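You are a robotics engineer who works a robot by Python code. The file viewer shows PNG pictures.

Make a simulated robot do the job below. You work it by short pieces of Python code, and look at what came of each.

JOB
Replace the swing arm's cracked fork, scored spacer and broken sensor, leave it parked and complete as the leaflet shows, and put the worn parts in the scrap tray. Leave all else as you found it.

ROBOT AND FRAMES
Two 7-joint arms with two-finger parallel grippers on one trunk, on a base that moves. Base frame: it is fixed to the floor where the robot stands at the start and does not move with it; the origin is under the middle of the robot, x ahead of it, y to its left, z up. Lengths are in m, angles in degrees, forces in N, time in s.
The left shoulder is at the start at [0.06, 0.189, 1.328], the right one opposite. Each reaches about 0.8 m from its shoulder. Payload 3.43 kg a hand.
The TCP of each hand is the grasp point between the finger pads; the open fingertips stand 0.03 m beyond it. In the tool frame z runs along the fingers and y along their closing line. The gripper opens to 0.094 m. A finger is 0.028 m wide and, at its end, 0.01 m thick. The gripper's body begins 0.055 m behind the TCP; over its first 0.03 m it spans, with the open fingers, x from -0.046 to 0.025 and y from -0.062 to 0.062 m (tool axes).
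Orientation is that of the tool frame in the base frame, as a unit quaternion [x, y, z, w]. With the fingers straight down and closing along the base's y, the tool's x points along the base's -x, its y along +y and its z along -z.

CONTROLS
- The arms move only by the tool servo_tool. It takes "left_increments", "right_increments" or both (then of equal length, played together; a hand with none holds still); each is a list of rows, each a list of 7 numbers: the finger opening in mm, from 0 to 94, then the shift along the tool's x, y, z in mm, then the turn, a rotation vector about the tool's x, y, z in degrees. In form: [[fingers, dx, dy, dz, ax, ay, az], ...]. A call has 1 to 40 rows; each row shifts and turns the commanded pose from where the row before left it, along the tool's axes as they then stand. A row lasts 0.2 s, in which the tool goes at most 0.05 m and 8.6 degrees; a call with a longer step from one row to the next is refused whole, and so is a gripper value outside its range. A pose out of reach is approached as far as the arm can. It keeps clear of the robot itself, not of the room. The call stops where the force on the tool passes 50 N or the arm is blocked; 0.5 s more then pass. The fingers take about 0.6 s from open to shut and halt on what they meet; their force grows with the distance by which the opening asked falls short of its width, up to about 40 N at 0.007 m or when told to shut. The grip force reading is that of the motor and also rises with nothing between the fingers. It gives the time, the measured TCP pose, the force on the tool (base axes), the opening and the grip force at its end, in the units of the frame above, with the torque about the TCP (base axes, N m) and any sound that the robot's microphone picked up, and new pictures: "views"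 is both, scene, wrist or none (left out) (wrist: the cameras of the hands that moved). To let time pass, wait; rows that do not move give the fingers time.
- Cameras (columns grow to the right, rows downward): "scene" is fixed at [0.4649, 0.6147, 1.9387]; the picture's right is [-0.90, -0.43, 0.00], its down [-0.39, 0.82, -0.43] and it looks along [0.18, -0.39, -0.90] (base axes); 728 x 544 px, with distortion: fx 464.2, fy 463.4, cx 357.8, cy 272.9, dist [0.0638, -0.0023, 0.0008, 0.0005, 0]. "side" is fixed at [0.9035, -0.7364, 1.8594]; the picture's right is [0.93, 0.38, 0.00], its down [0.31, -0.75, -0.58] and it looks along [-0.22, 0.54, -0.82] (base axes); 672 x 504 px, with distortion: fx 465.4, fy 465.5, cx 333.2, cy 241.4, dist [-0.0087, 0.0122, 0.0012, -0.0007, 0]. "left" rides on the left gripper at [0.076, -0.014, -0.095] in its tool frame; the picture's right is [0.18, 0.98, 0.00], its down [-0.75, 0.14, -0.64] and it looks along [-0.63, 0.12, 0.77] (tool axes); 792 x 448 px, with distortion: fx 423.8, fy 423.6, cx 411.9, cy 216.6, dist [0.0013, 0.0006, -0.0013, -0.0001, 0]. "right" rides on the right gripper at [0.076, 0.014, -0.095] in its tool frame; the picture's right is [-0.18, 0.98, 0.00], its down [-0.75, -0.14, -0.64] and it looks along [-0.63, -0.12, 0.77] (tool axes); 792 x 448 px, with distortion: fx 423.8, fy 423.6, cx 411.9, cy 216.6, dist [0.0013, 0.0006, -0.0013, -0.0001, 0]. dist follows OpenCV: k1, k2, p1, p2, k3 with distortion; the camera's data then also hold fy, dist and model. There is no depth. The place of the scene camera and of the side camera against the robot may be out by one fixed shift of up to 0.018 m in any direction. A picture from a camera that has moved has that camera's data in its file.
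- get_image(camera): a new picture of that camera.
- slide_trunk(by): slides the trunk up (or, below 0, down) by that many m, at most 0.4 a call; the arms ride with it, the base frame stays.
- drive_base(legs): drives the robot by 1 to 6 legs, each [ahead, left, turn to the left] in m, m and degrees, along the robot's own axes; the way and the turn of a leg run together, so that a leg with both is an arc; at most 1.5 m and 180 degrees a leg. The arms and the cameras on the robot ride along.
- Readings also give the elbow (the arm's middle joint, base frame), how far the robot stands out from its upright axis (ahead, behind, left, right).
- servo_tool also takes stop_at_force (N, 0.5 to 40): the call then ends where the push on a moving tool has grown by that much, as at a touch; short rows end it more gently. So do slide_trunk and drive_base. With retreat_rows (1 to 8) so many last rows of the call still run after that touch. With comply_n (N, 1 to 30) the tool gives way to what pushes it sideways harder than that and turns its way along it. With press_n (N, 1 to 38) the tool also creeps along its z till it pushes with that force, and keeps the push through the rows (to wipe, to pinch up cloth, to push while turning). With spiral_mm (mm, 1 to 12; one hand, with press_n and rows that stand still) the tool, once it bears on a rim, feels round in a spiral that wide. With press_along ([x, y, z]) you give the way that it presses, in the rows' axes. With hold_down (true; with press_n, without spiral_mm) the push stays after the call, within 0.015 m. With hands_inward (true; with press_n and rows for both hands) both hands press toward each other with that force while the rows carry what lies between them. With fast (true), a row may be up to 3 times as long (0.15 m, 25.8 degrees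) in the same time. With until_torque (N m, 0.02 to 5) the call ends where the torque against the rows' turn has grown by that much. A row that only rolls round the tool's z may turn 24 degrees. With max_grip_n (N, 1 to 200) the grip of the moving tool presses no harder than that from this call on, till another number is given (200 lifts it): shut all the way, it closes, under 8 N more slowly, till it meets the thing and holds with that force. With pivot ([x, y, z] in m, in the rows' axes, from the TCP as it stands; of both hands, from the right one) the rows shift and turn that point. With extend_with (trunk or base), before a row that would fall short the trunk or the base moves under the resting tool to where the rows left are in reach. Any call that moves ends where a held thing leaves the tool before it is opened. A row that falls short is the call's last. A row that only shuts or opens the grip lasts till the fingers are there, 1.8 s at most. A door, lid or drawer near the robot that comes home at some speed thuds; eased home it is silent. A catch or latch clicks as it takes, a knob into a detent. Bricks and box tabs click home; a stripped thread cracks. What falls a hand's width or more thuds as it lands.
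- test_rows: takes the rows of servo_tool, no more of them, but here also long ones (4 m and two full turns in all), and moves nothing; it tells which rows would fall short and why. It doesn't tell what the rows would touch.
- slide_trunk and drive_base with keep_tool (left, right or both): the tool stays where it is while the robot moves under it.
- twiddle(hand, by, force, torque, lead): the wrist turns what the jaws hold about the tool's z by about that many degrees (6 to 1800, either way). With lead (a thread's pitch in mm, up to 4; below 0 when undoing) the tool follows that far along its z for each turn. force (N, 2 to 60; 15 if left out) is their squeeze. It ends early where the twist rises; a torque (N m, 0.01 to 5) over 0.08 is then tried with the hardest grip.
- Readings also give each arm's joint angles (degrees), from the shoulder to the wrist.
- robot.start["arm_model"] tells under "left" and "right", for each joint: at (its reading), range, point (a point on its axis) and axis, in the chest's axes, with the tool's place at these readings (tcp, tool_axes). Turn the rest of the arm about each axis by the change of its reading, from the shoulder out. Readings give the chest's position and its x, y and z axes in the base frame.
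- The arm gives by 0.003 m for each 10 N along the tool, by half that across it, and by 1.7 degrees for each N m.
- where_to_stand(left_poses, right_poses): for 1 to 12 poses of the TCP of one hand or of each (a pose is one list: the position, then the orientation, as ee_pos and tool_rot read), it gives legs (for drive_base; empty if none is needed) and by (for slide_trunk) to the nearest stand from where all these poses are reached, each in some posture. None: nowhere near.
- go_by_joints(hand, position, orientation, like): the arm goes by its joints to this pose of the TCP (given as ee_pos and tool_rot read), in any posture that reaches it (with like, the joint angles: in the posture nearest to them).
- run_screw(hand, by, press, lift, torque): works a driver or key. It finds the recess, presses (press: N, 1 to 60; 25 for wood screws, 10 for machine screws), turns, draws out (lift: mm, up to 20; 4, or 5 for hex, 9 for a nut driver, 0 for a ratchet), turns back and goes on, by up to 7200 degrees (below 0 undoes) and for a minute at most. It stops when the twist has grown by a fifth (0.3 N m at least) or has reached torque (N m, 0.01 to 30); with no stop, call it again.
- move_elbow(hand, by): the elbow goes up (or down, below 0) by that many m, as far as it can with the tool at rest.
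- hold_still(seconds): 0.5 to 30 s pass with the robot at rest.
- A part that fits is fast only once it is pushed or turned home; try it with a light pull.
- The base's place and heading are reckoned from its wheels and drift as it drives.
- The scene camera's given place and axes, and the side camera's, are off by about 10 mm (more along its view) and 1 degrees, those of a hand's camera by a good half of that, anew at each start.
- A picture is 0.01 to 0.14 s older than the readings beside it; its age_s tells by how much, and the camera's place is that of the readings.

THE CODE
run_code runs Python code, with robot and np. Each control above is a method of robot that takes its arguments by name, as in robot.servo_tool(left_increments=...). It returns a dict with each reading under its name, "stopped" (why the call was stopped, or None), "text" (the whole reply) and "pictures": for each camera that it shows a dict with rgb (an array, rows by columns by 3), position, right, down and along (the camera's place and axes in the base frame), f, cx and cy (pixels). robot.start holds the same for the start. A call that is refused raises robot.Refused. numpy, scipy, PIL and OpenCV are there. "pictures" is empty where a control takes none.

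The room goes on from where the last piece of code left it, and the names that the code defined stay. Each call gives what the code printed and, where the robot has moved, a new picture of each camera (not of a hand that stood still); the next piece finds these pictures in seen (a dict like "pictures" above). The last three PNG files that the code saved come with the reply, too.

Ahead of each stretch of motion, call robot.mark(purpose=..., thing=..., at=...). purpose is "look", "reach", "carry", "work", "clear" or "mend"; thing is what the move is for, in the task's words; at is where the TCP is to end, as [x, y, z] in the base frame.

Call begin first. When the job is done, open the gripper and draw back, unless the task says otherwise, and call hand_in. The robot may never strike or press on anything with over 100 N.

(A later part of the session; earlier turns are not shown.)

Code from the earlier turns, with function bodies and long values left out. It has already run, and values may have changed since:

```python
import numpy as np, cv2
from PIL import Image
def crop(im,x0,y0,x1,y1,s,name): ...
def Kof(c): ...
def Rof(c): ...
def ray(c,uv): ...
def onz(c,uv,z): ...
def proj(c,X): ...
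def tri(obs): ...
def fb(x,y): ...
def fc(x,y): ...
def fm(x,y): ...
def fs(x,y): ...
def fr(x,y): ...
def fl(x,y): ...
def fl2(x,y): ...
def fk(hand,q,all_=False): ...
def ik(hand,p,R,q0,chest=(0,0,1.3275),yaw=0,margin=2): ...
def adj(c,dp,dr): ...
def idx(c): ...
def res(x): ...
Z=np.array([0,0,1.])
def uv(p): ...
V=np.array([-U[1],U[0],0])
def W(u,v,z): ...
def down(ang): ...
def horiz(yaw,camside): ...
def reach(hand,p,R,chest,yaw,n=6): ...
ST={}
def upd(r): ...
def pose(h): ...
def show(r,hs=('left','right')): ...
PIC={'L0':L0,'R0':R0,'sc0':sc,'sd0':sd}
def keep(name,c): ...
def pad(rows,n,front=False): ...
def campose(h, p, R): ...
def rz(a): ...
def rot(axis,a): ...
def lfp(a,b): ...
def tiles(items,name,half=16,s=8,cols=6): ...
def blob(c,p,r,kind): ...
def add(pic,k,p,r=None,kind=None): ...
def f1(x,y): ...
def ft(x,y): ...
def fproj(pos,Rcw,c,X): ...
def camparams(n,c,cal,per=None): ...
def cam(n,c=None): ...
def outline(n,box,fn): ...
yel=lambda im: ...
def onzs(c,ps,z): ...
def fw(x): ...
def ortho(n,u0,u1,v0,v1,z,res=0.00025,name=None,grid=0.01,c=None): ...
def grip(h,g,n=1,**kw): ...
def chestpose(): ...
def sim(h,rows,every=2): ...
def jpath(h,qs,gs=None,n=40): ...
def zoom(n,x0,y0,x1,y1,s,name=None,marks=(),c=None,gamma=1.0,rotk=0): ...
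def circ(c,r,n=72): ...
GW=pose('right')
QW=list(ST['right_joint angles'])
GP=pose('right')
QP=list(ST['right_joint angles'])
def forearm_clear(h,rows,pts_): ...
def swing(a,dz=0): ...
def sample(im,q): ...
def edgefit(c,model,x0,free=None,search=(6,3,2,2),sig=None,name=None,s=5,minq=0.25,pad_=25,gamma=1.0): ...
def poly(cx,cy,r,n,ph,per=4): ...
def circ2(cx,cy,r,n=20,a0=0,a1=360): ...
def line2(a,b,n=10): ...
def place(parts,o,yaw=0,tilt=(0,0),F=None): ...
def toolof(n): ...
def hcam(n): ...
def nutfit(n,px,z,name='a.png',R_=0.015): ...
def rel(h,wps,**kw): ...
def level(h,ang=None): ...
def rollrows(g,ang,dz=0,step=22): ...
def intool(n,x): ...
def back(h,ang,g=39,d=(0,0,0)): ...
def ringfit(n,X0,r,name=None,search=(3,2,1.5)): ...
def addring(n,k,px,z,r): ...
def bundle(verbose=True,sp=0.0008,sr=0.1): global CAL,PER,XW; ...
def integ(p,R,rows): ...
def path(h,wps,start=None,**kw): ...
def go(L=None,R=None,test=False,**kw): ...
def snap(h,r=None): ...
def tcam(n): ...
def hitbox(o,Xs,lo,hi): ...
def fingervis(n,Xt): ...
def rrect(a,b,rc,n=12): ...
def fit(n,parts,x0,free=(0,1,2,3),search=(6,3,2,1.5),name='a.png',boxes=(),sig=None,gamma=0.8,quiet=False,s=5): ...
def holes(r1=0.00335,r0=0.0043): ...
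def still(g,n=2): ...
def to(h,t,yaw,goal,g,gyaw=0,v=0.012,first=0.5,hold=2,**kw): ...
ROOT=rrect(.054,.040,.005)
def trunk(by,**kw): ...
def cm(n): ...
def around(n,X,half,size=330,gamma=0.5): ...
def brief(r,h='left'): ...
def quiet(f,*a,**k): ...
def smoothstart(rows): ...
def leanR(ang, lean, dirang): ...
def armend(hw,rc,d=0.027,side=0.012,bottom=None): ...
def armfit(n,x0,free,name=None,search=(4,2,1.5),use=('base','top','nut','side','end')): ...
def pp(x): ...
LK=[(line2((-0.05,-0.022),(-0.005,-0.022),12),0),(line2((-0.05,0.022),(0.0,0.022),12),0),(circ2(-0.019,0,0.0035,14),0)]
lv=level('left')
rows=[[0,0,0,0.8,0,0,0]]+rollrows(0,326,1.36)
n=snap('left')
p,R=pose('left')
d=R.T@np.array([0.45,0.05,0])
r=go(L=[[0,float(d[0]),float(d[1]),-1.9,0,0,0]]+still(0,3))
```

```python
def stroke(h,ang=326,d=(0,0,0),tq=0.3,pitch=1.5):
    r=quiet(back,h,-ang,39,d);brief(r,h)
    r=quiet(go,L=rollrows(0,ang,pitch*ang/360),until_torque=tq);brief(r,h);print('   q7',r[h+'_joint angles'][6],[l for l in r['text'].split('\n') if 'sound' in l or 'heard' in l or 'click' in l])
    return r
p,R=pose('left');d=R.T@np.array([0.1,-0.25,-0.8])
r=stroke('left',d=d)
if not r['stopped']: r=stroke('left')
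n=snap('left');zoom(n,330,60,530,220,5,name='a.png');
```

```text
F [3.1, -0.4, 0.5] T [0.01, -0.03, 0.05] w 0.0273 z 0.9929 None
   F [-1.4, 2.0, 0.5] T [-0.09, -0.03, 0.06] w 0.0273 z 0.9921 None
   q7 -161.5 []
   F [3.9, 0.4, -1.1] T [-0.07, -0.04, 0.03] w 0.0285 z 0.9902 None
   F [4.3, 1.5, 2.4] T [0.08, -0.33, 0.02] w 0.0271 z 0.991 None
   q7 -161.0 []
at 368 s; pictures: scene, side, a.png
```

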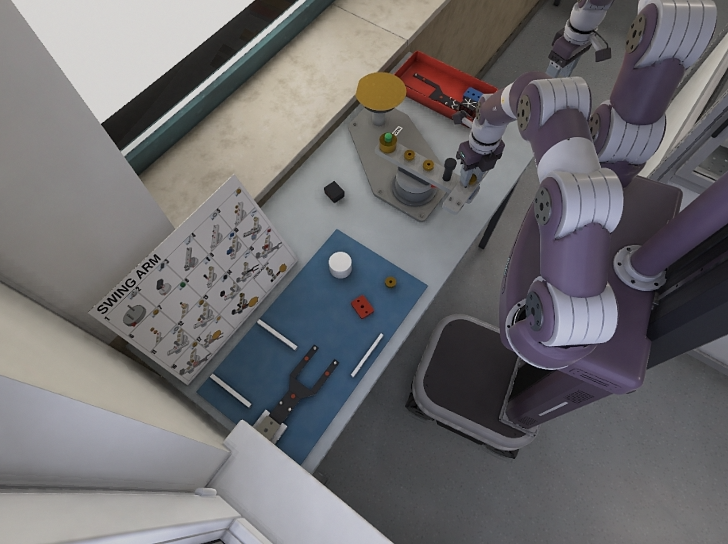

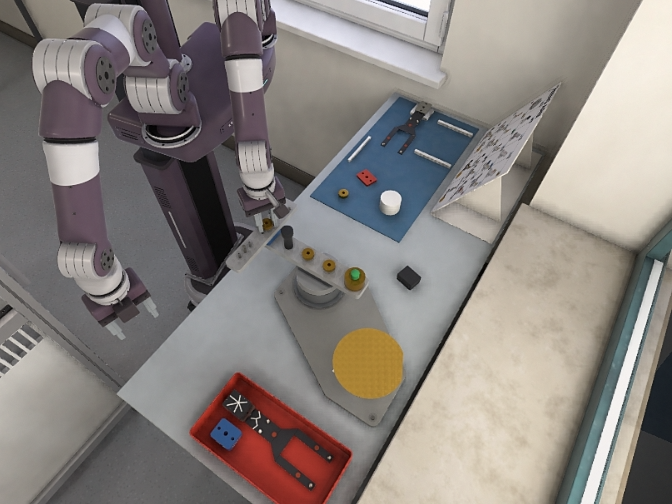

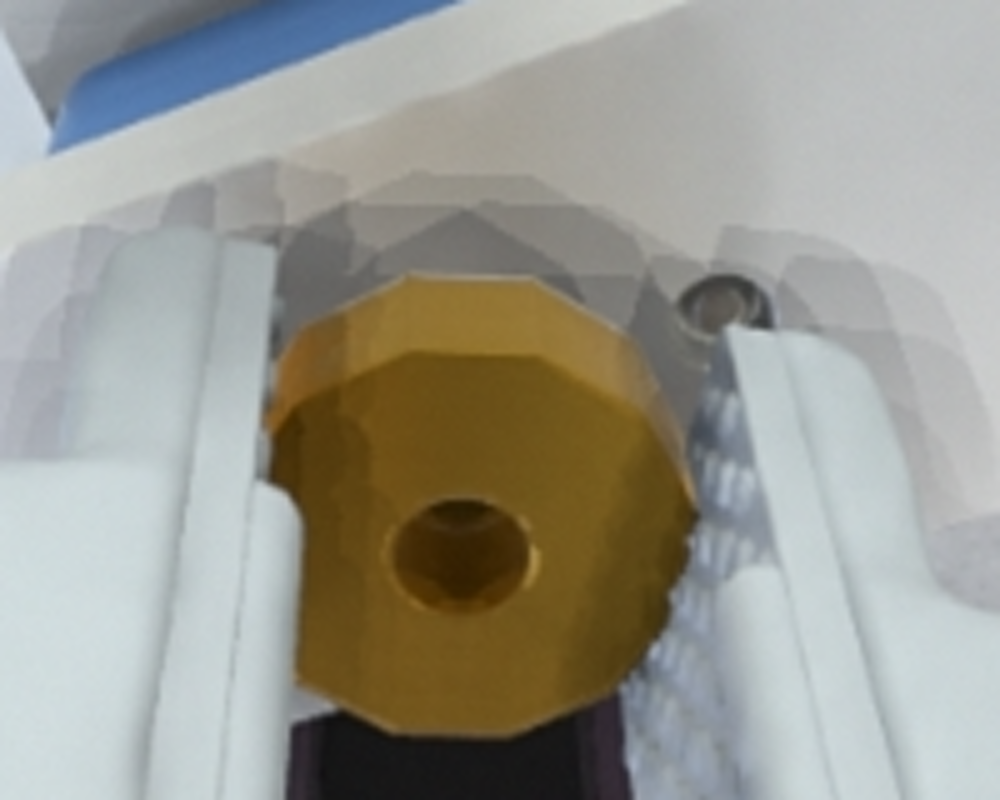

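```python
p,R=pose('left');d=R.T@np.array([0.45,0.1,0.2])
r=stroke('left',d=d)
n=snap('left')
LK2=[(line2((-0.06,-0.022),(0.07,-0.022),24),0),(line2((-0.12,0.022),(-0.04,0.022),14),0),(circ2(-0.019,0,0.0035,14),0)]
x,t,yw=fit(n,LK2,[0.5313,-0.059,0.952,90.5],name='a.png',search=(6,4,2,1.5))
x_,t_,yw_=fit('L60',LK2,[0.5313,-0.059,0.952,90.5],name=None,search=(6,4,2,1.5))
xn=nutfit(n,(422,170),uv(pose('left')[0])[2]-0.0194,name='b.png')
```

```text
F [-0.3, 0.2, 0.1] T [-0.01, 0.03, 0.04] w 0.0284 z 0.9898 None
   F [-0.9, 1.2, 0.2] T [-0.04, 0.0, 0.02] w 0.0269 z 0.9891 None
   q7 -161.3 []
L62 world [ 0.5303 -0.0594  0.9512] [90.25  0.    0.  ] | tool [ 0.02  0.18 36.84] yaw -121.35 res 0.15 n 46
L60 world [ 0.5307 -0.059   0.9509] [89.87  0.    0.  ] | tool [-0.53  0.06 41.67] yaw -121.16 res 0.19 n 47
L62 nut [ 0.531  -0.0596  0.9697  6.2932] res 0.32 in tool mm [ 0.6644 -0.1194 18.3541]
at 377 s; pictures: scene, side, a.png, b.png
```

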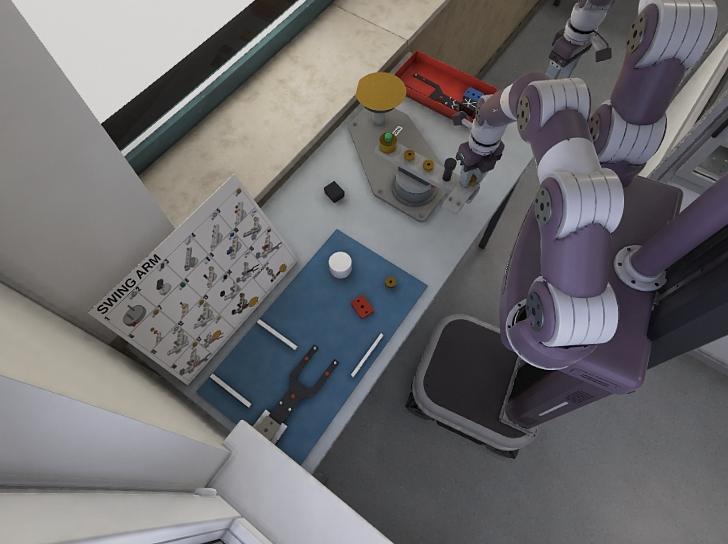

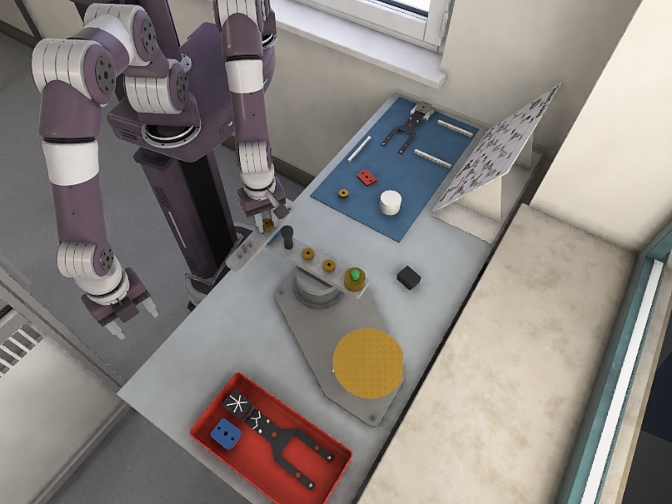

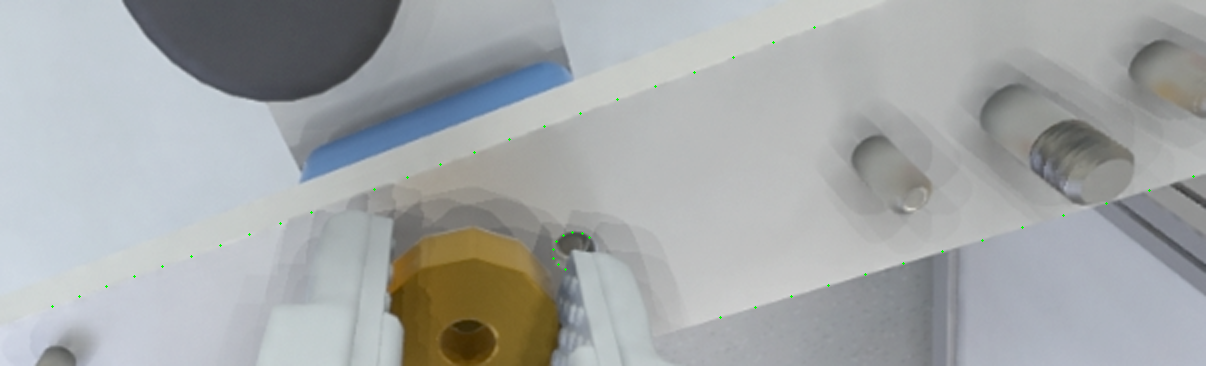

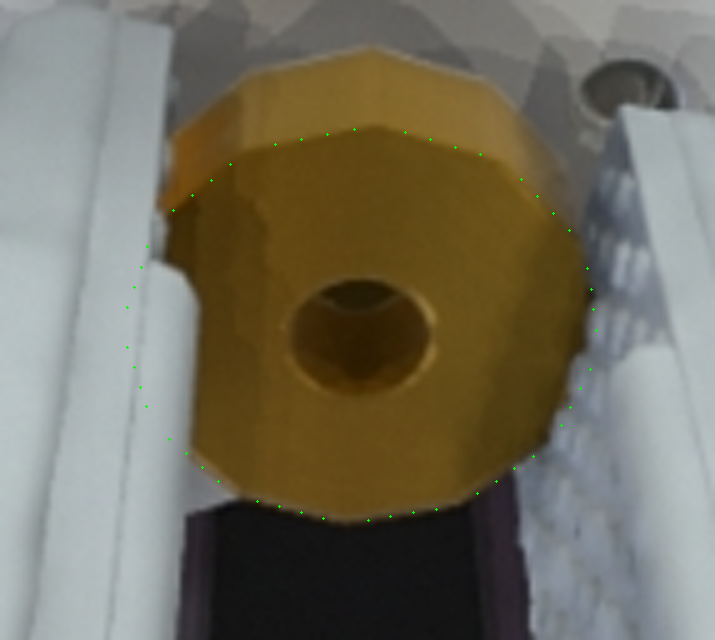

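```python
r=quiet(back,'left',-326,39);brief(r)
rows=[[0,0,0,1.5*a/360,0,0,a] for a in [12]+[22]*7+[16,12]+[8.25]*16]
print(sum(w[6] for w in rows))
r=go(L=rows,until_torque=0.35)
n=snap('left')
x,t,yw=fit(n,LK2,[0.5313,-0.059,0.952,90.5],name='a.png',search=(6,4,2,1.5))
```

```text
F [-0.3, -0.3, -0.4] T [0.0, -0.01, 0.04] w 0.0283 z 0.9895 None
326.0
t 386.9 stopped: stopped in row 15 (left hand): the torque grew by the amount asked; the commanded pose is now the measured one
  left uvz [ 0.5305 -0.06    0.989 ] x [0.346 0.938 0.003] z [ 0.     0.003 -1.   ] F [-0.7, 1.2, 1.3] T [-0.03, -0.02, -0.13] w 0.0267 gf 40.2 q [-60.8, 48.1, 25.4, 68.2, -0.1, 38.2, -60.5]
  | left joints allow a turn about the tool's z of: [110.0, -230.0]
  | stopped in row 15 (left hand): the torque grew by the amount asked; the commanded pose is now the measured one
L63 world [ 0.5304 -0.0616  0.9514] [90.98  0.    0.  ] | tool [-1.39  0.1  36.66] yaw -21.29 res 0.05 n 35
at 387 s; pictures: scene, left, side, a.png
```

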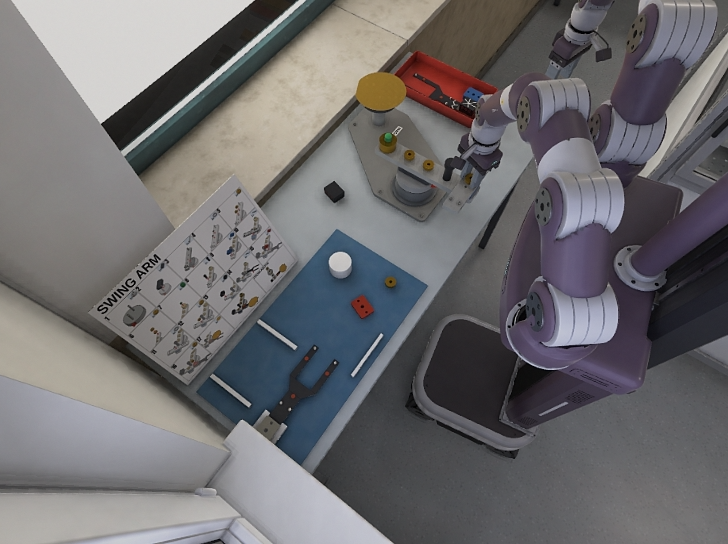

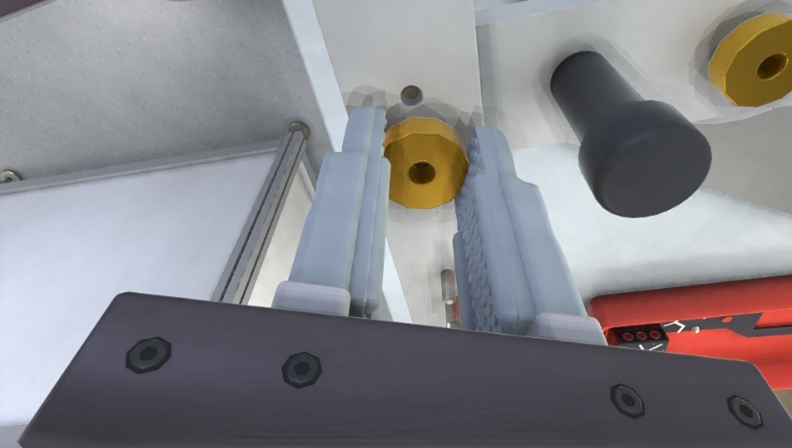

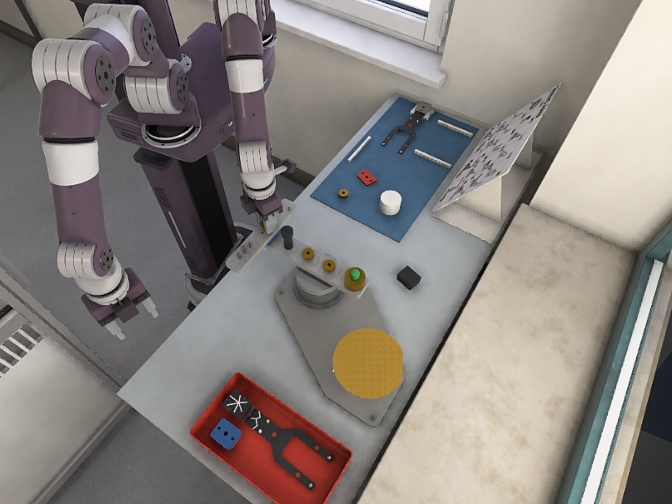

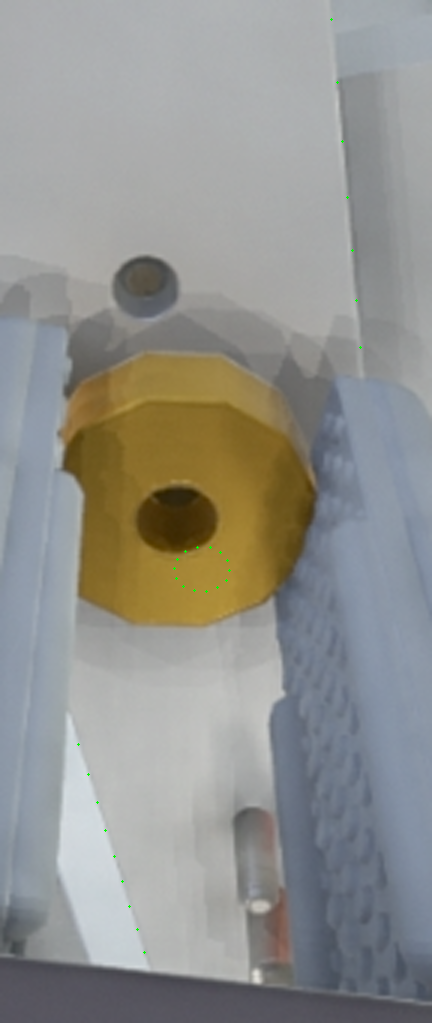

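```python
xn0=nutfit(n,(422,172),uv(pose('left')[0])[2]-0.019,name=None)
r=go(L=[[0,0,0,0,0,0,2.0]]*12,until_torque=0.5)
n=snap('left');xn1=nutfit(n,(422,172),uv(pose('left')[0])[2]-0.019,name='a.png')
```

```text
L63 nut [ 0.5302 -0.062   0.9674  3.0488] res 0.23 in tool mm [-1.7537  0.1058 20.6855]
t 390.5 stopped: None
  left uvz [ 0.5317 -0.058   0.9887] x [0.682 0.731 0.004] z [ 0.003  0.002 -1.   ] F [1.4, 2.9, 0.6] T [0.01, -0.03, 0.4] w 0.0267 gf 40.2 q [-60.8, 48.1, 25.4, 68.3, -0.3, 38.1, -83.2]
  | left joints allow a turn about the tool's z of: [80.0, -250.0]
L64 nut [ 0.5313 -0.0595  0.9678 10.3494] res 0.16 in tool mm [-1.2397 -0.0675 20.1044]
at 390 s; pictures: scene, left, side, a.png
```

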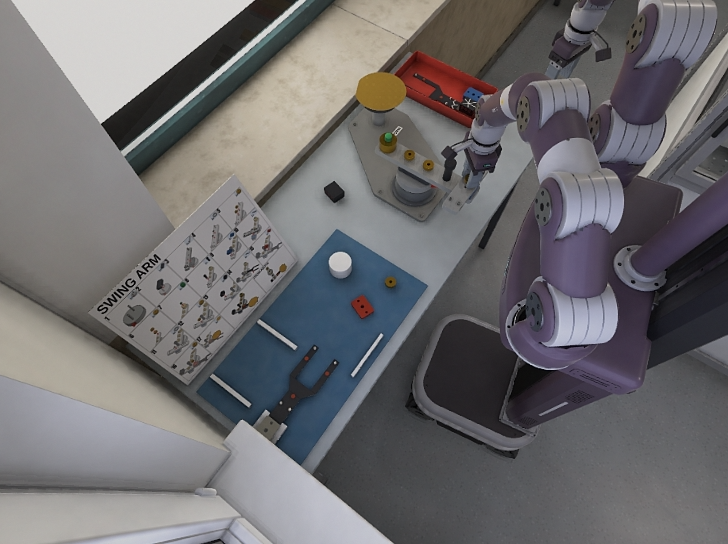

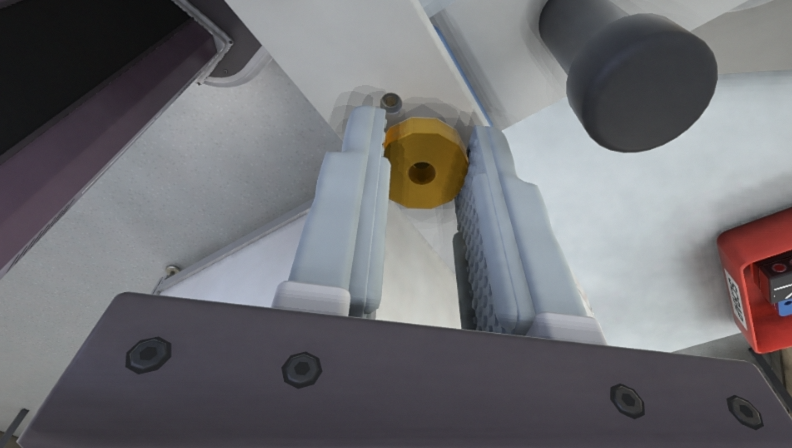

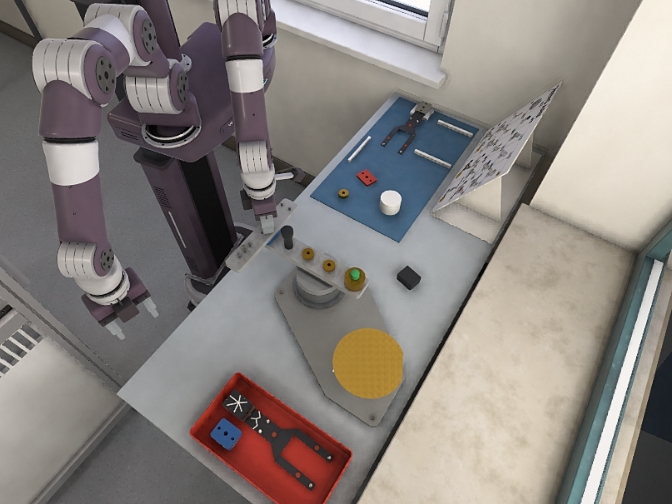

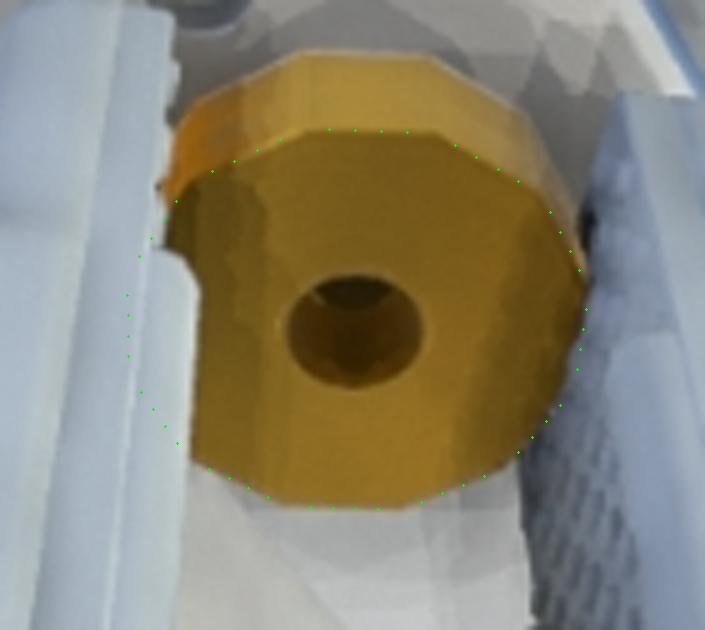

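```python
r=go(L=[[0,0,0,0,0,0,2.0]]*12,until_torque=0.2)
n=snap('left');xn2=nutfit(n,(422,172),uv(pose('left')[0])[2]-0.019,name='a.png')
```

```text
t 394.0 stopped: None
  left uvz [ 0.5318 -0.0581  0.9887] x [0.919 0.393 0.004] z [ 0.003  0.003 -1.   ] F [2.8, 1.7, -0.8] T [0.0, 0.01, 0.44] w 0.027 gf 39.9 q [-60.8, 48.1, 25.4, 68.2, -0.3, 38.1, -106.9]
  | left joints allow a turn about the tool's z of: [60.0, -280.0]
L65 nut [ 0.5314 -0.0593  0.9682 16.6474] res 0.2 in tool mm [-0.9851 -0.0621 19.8953]
at 394 s; pictures: scene, left, side, a.png
```

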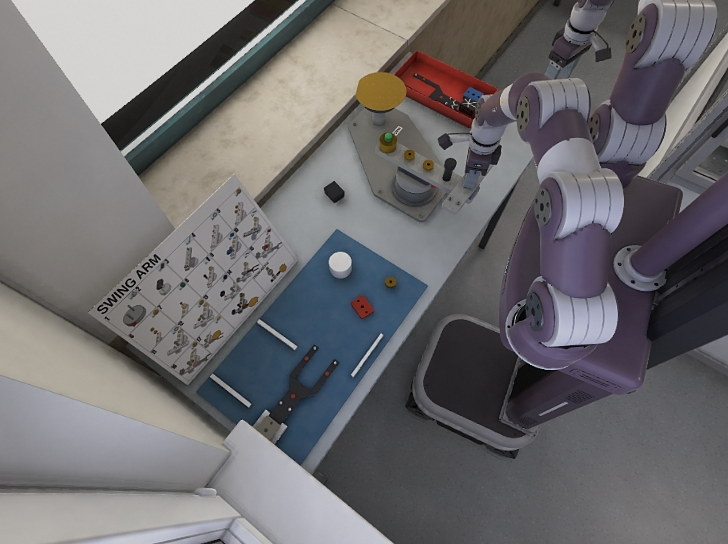

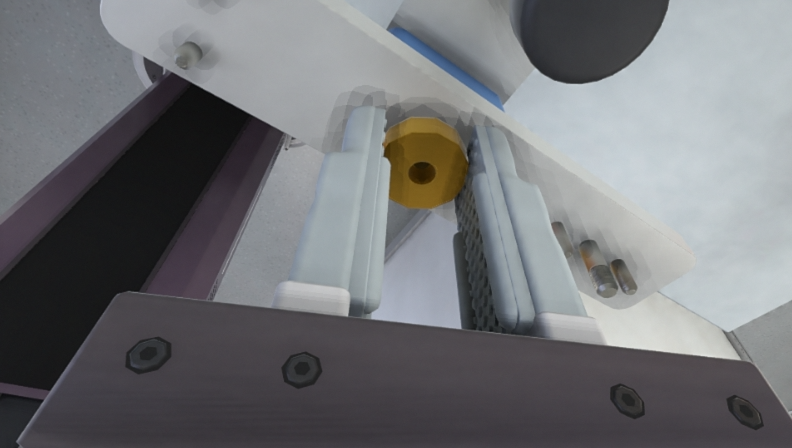

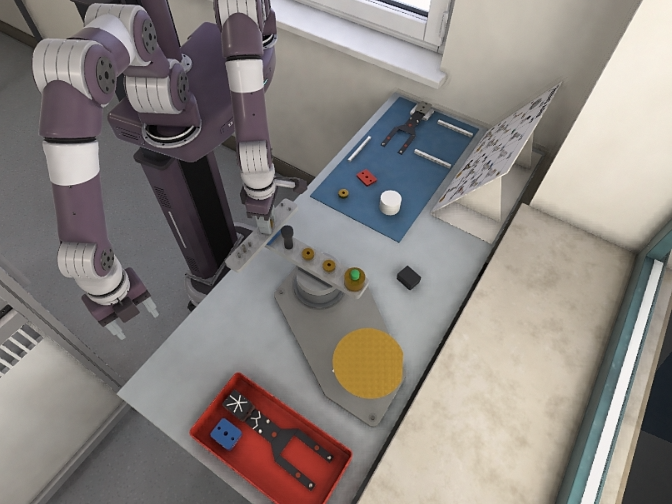

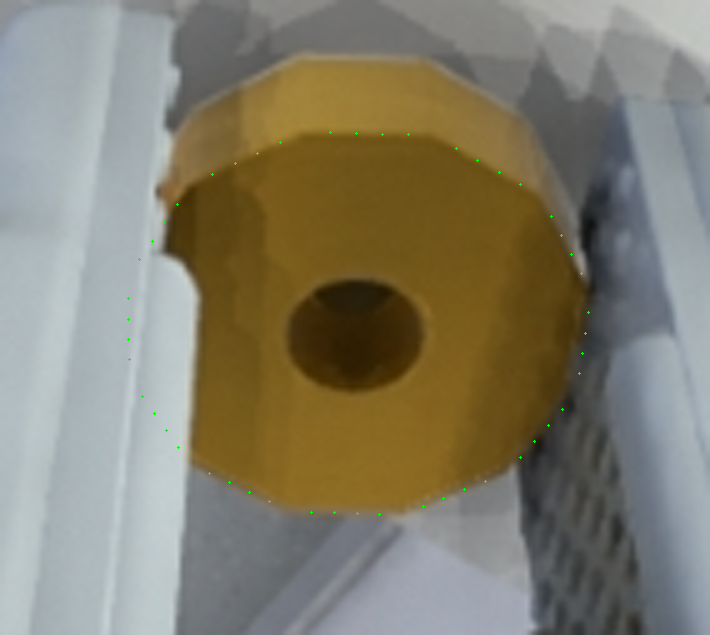

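```python
LK3=[(line2((-0.12,-0.022),(0.05,-0.022),30),0),(line2((0.03,0.022),(0.09,0.022),14),0),(line2((0.099,-0.01),(0.099,0.014),6),0)]
x,t,yw=fit(n,LK3,[0.5313,-0.059,0.952,90.5],name='b.png',search=(6,4,2,1.5))
r=go(L=[[0,0,0,0.012,0,0,3.0]]*17,until_torque=0.2)
n=snap('left');xn3=nutfit(n,(422,172),uv(pose('left')[0])[2]-0.019,name='a.png')
```

```text
L65 world [ 0.5307 -0.0577  0.9501] [89.64  0.    0.  ] | tool [-1.08 -1.78 38.06] yaw -66.51 res 0.17 n 47
t 396.9 stopped: stopped in row 7 (left hand): the torque grew by the amount asked; the commanded pose is now the measured one
  left uvz [ 0.5315 -0.0583  0.9886] x [0.997 0.074 0.004] z [ 0.004  0.003 -1.   ] F [2.7, -0.2, 0.5] T [0.01, -0.01, -0.07] w 0.0272 gf 40.0 q [-60.8, 47.9, 25.5, 68.5, -0.4, 37.9, -125.8]
  | left joints allow a turn about the tool's z of: [40.0, -290.0]
  | stopped in row 7 (left hand): the torque grew by the amount asked; the commanded pose is now the measured one
L66 nut [ 0.5304 -0.0595  0.9689 -1.4544] res 0.18 in tool mm [-0.5696 -0.1183 19.7582]
at 397 s; pictures: scene, left, side, b.png, a.png
```

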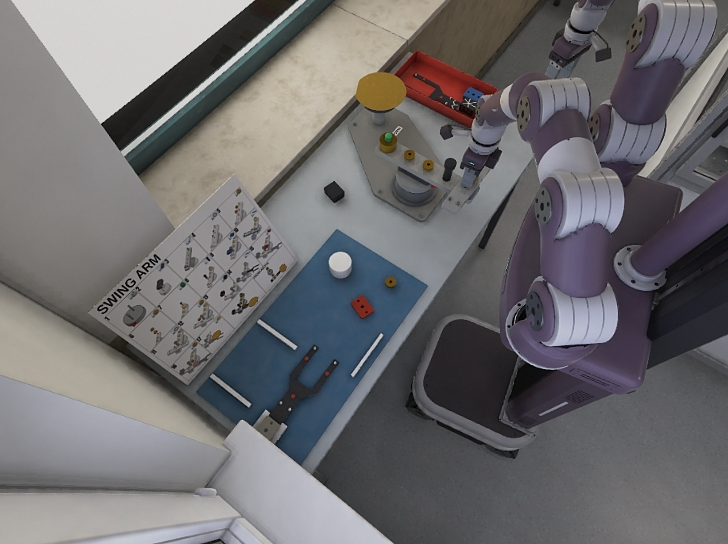

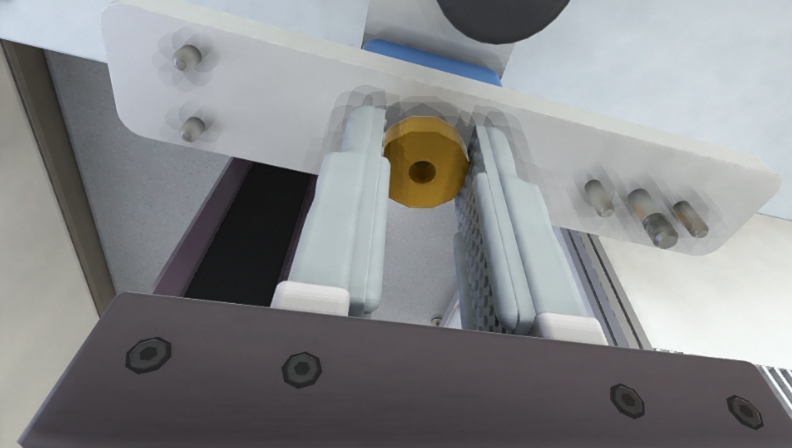

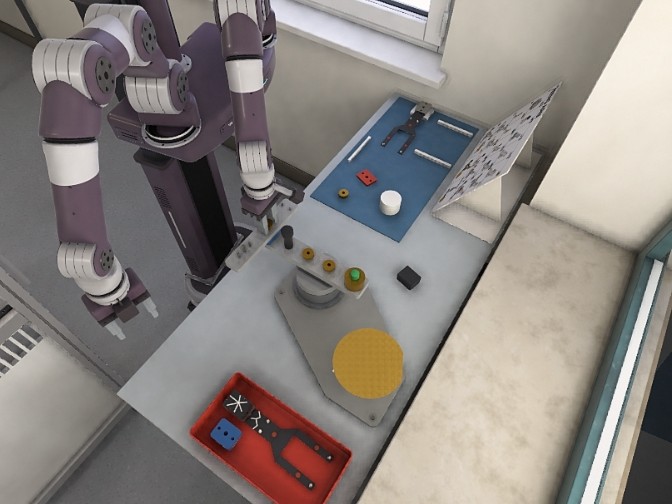

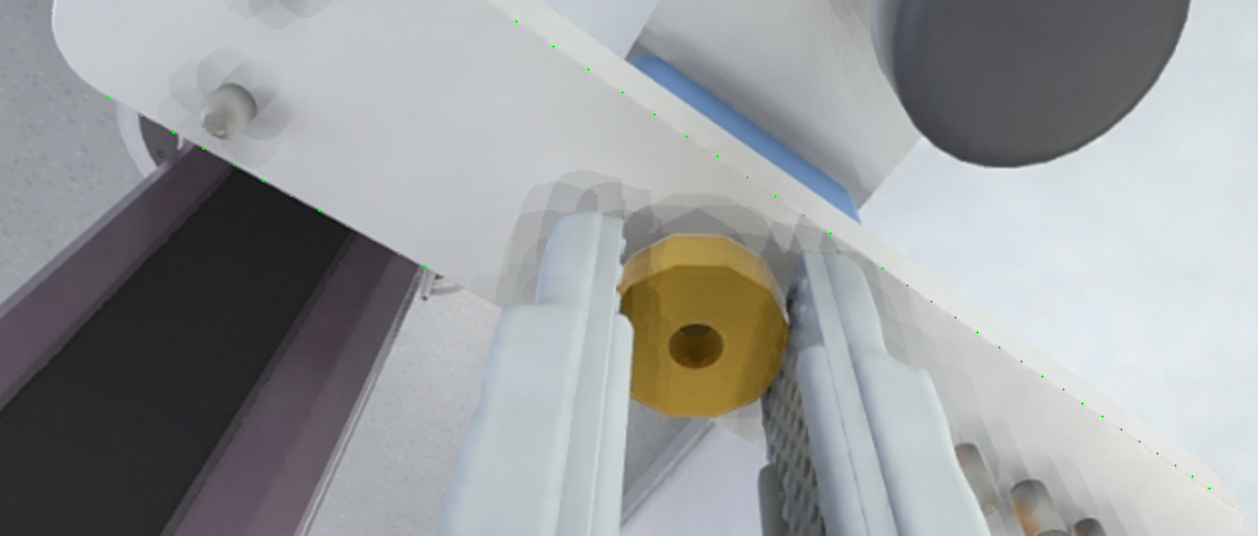

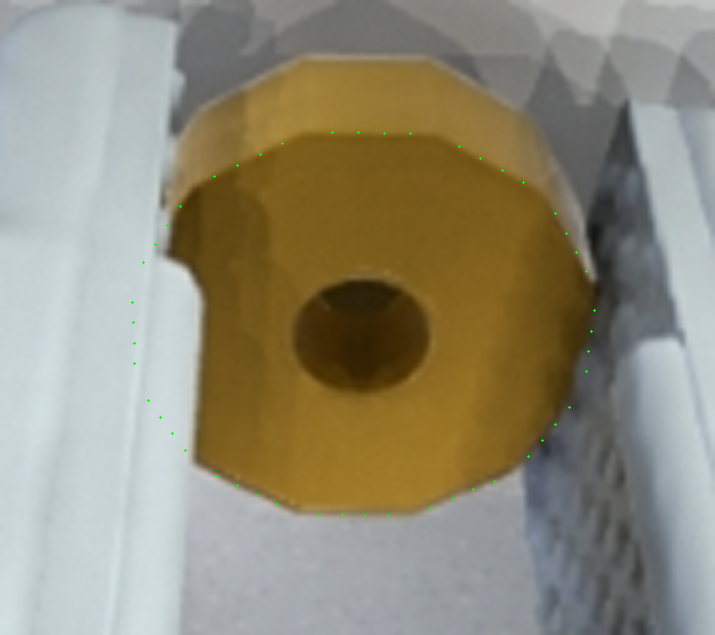

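```python
r=go(L=[[0,0,0,0,0,0,1.2]]*12,until_torque=0.8)
n=snap('left');xn4=nutfit(n,(422,172),uv(pose('left')[0])[2]-0.019,name='a.png')
LK4=[(line2((-0.12,-0.022),(0.07,-0.022),30),0),(line2((0.03,0.022),(0.09,0.022),14),0),(line2((-0.12,0.022),(-0.06,0.022),10),0),(line2((0.099,-0.014),(0.099,0.014),6),0),(line2((-0.135,-0.014),(-0.135,0.014),6),0)]
x,t,yw=fit(n,LK4,[0.5313,-0.059,0.952,90.],name='b.png',search=(6,4,2,1.5))
```

```text
t 398.1 stopped: stopped in row 4 (left hand): the torque grew by the amount asked; the commanded pose is now the measured one
  left uvz [ 0.5313 -0.0582  0.9886] x [0.998 0.06  0.002] z [ 0.002  0.002 -1.   ] F [0.2, -0.8, 1.0] T [-0.02, 0.04, 0.13] w 0.0272 gf 39.8 q [-60.8, 48.1, 25.5, 68.3, -0.3, 38.0, -126.7]
  | left joints allow a turn about the tool's z of: [40.0, -300.0]
  | stopped in row 4 (left hand): the torque grew by the amount asked; the commanded pose is now the measured one
L67 nut [ 0.531  -0.0593  0.9692 -1.687 ] res 0.09 in tool mm [-0.2805 -0.187  19.5778]
L67 world [ 0.5309 -0.059   0.9531] [89.81  0.    0.  ] | tool [-0.39 -0.51 35.71] yaw -86.35 res 0.25 n 59
at 398 s; pictures: scene, side, a.png, b.png
```

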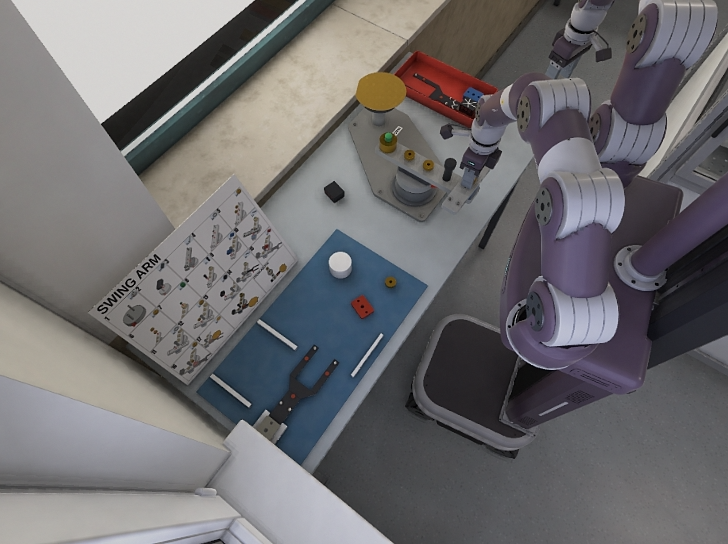

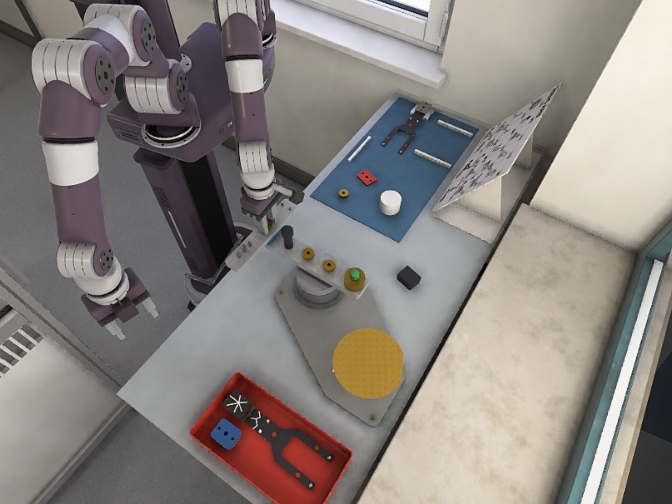

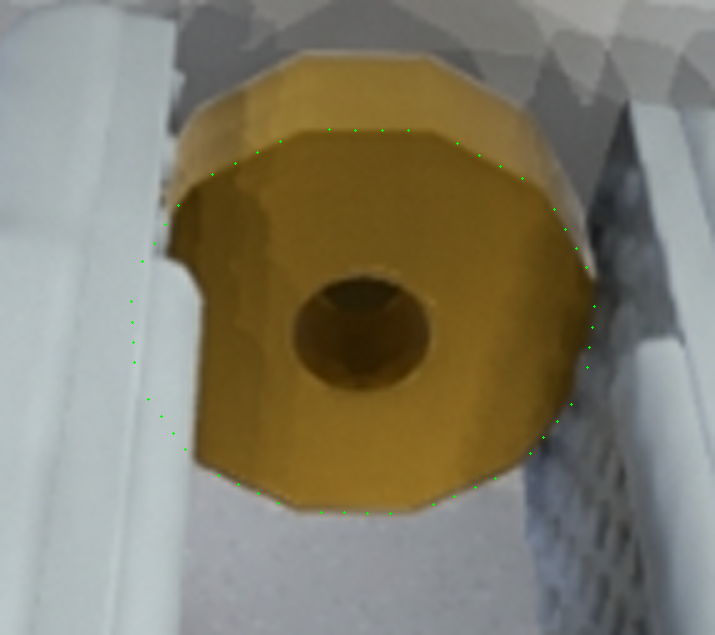

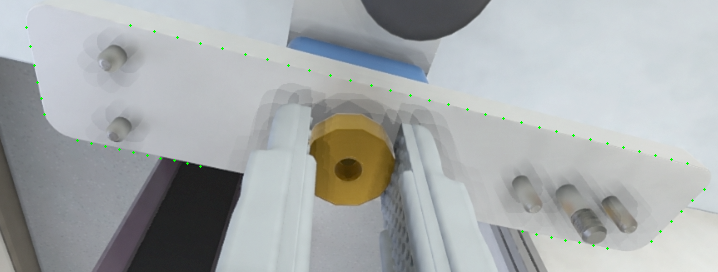

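```python
ch=np.array(ST['chest position']);print(ch)
qR=np.array([-10,40,30,80,0,10,-40.])
for lean in(12,14,16,18,20):
    Rk=leanR(166.5,lean,166.5)
    p=W(0.8605,0.0915,0.812)-Rk[:,2]*0.026
    q,e,a=ik('right',p,Rk,qR,ch,0)
    Rk2=leanR(179.8,lean,179.8);p2=W(0.531,0.016,0.9646+0.02)-Rk2[:,2]*0.026
    q2,e2,a2=ik('right',p2,Rk2,np.array([-10,0,50,120,0,-10,10.]),ch,0)
    print(lean,np.round(q),round(e,1),round(a,1),'|',np.round(q2),round(e2,1),round(a2,1))
print('fork')
for lean in(17,22):
    Rk=leanR(270,lean+4,270);p=W(0.583,0.697,0.821)-Rk[:,2]*0.026
    q,e,a=ik('left',p,Rk,np.array([35,50,30,70,0,10,44.]),ch,0);print('pick',lean,np.round(q),round(e,1))
    for sh in(0,0.06,0.09,0.12,0.15):
      for dz in(0,0.05):
        Rk=leanR(270,lean,270);p=W(0.531,-0.156,0.957+0.03)-Rk[:,2]*0.026
        q,e,a=ik('left',p,Rk,np.array([-65,50,20,70,0,40,140.]),ch-V*sh+Z*dz,0);print(' place',sh,dz,np.round(q),round(e,1),round(a,1))
print(pp(GW) if isinstance(GW,tuple) else GW,QW,pp(GP) if isinstance(GP,tuple) else GP,QP)
```

```text
[0.217  0.0635 1.2671]
12 [ -7. 109.  -9.  22.  -8.  48.  37.] 0.0 0.0 | [-13.  11.  46. 125.  21. -14.   3.] 0.0 0.0
14 [ -8. 101.  -1.  28. -11.  41.  40.] 0.0 0.0 | [-14.   9.  48. 125.  22. -16.   4.] 0.0 0.0
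16 [ -8.  97.   4.  31. -15.  36.  44.] 0.0 0.0 | [-15.   8.  50. 125.  22. -19.   5.] 0.0 0.0
18 [ -9.  94.   8.  32. -18.  33.  47.] 0.0 0.0 | [-16.   7.  52. 125.  22. -22.   6.] 0.0 0.0
20 [ -9.  91.  13.  32. -22.  30.  51.] 0.0 0.0 | [-17.   6.  54. 125.  23. -25.   6.] 0.0 0.0
fork
pick 17 [ 30.  72.  34.  39. -38.  26.  82.] 0.0
 place 0 0 [-70.  75. -12.  67. -10.  53. 154.] 22.6 12.9
 place 0 0.05 [-70.  82. -12.  60. -10.  53. 155.] 21.3 11.6
 place 0.06 0 [-67.  71. -12.  76. -11.  53. 153.] 12.3 7.3
 place 0.06 0.05 [-67.  79. -12.  70. -11.  53. 153.] 10.0 5.8
 place 0.09 0 [-66.  69. -12.  80. -12.  53. 152.] 7.7 4.6
 place 0.09 0.05 [-66.  77. -12.  74. -12.  53. 152.] 5.0 3.0
 place 0.12 0 [-64.  68. -12.  84. -13.  53. 151.] 3.3 2.0
 place 0.12 0.05 [-64.  76. -12.  78. -13.  53. 152.] 0.4 0.2
 place 0.15 0 [-62.  56.   8.  77. -13.  53. 150.] 0.0 0.0
 place 0.15 0.05 [-62.  58.  18.  67. -14.  51. 151.] 0.0 0.0
pick 22 [ 28.  70.  43.  32. -49.  27.  94.] 0.0
 place 0 0 [-71.  75. -12.  68. -13.  53. 156.] 29.0 16.7
 place 0 0.05 [-71.  82. -12.  61. -13.  53. 157.] 27.8 15.4
 place 0.06 0 [-68.  71. -12.  77. -14.  53. 155.] 18.5 11.0
 place 0.06 0.05 [-68.  79. -12.  70. -14.  53. 156.] 16.3 9.5
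 place 0.09 0 [-66.  69. -12.  81. -15.  53. 155.] 13.8 8.3
 place 0.09 0.05 [-67.  77. -12.  75. -15.  53. 155.] 11.2 6.7
 place 0.12 0 [-65.  68. -12.  85. -16.  53. 154.] 9.3 5.6
 place 0.12 0.05 [-65.  76. -12.  79. -16.  53. 154.] 6.5 3.9
 place 0.15 0 [-63.  66. -12.  89. -17.  53. 153.] 5.0 3.0
 place 0.15 0.05 [-63.  75. -12.  82. -17.  53. 154.] 1.9 1.2
('pose', array([ 0.447 , -0.2968,  0.9548]), np.float64(-85.0), array([0.996, 0.087, 0.005])) [113.3, 60.6, 67.5, 56.6, -107.1, -89.1, -94.8] ('pose', array([ 0.8378, -0.2496,  0.9342]), np.float64(-59.9), array([ 0.865,  0.502, -0.001])) [49.3, 100.2, 21.3, 22.1, -72.3, -77.3, -55.8]
at 398 s; pictures: none, as the robot has not moved
```

```python
X=W(0.584,0.64,0.815);res=[]
for k in PIC:
    try:
        c=hcam(k) if k[0] in 'LR' else cam(k)
        q=proj(c,X).ravel();d=(X-c['position'])@c['along']
        if d>0 and 0<q[0]<c['rgb'].shape[1] and 0<q[1]<c['rgb'].shape[0]: res.append((round(np.linalg.norm(X-c['position']),2),k,np.round(q)))
    except Exception as e: pass
print(sorted(res,key=lambda a:a[0])[:25])
print([(np.round(p[0].min(0),4),np.round(p[0].max(0),4),z) for p,z in ROOT])
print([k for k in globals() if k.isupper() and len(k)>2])
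```

```text
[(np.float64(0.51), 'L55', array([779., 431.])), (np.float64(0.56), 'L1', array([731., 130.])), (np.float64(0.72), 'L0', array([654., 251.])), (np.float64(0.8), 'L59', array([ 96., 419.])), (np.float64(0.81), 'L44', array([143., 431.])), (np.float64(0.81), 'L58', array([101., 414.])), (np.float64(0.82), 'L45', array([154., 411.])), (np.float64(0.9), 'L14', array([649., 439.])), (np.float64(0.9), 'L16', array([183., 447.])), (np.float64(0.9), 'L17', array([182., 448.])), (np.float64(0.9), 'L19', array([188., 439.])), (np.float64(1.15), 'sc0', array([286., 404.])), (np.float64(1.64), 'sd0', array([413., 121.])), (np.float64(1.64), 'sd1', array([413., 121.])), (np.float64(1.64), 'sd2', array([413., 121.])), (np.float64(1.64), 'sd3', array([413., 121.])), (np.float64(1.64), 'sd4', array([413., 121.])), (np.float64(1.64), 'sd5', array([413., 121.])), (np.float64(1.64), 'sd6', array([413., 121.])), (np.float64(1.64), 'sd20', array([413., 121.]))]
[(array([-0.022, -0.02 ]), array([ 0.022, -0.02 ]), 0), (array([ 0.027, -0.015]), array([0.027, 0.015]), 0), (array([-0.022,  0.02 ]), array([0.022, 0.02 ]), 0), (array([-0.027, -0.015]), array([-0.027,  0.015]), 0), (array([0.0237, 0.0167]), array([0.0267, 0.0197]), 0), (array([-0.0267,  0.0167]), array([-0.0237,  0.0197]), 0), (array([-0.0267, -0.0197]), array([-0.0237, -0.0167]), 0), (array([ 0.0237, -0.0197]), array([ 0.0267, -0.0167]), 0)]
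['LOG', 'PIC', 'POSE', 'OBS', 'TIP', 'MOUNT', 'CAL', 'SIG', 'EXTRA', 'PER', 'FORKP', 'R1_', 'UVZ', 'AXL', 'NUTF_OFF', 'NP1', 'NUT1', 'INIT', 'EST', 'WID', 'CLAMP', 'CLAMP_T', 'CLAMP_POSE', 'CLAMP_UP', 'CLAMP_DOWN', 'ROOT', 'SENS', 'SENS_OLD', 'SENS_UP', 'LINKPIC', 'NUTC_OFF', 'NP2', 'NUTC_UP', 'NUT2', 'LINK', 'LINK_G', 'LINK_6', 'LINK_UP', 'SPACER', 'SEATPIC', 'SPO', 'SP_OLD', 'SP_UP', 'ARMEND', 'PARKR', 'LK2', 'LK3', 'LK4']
at 398 s; pictures: none, as the robot has not moved
```

```python
zoom('L1',620,20,792,220,5,name='a.png')
ims=[cv2.resize(cam(k)['rgb'],None,fx=0.6,fy=0.6,interpolation=cv2.INTER_AREA).copy() for k in('R4','R5','R6','R7','R8','R9','R10','R11','R12')]
for im,k in zip(ims,('R4','R5','R6','R7','R8','R9','R10','R11','R12')): cv2.putText(im,k,(5,20),0,0.7,(255,0,255),2)
Image.fromarray(np.vstack([np.hstack(ims[i:i+3]) for i in(0,3,6)])).save('b.png')
keep('sc30',robot.get_image(camera='scene')['pictures']['scene'])
ortho('sc30',0.46,0.70,0.28,0.78,0.812,res=0.0004,name='c.png',grid=0.02);
```

```text
at 398 s; pictures: a.png, b.png, c.png
```

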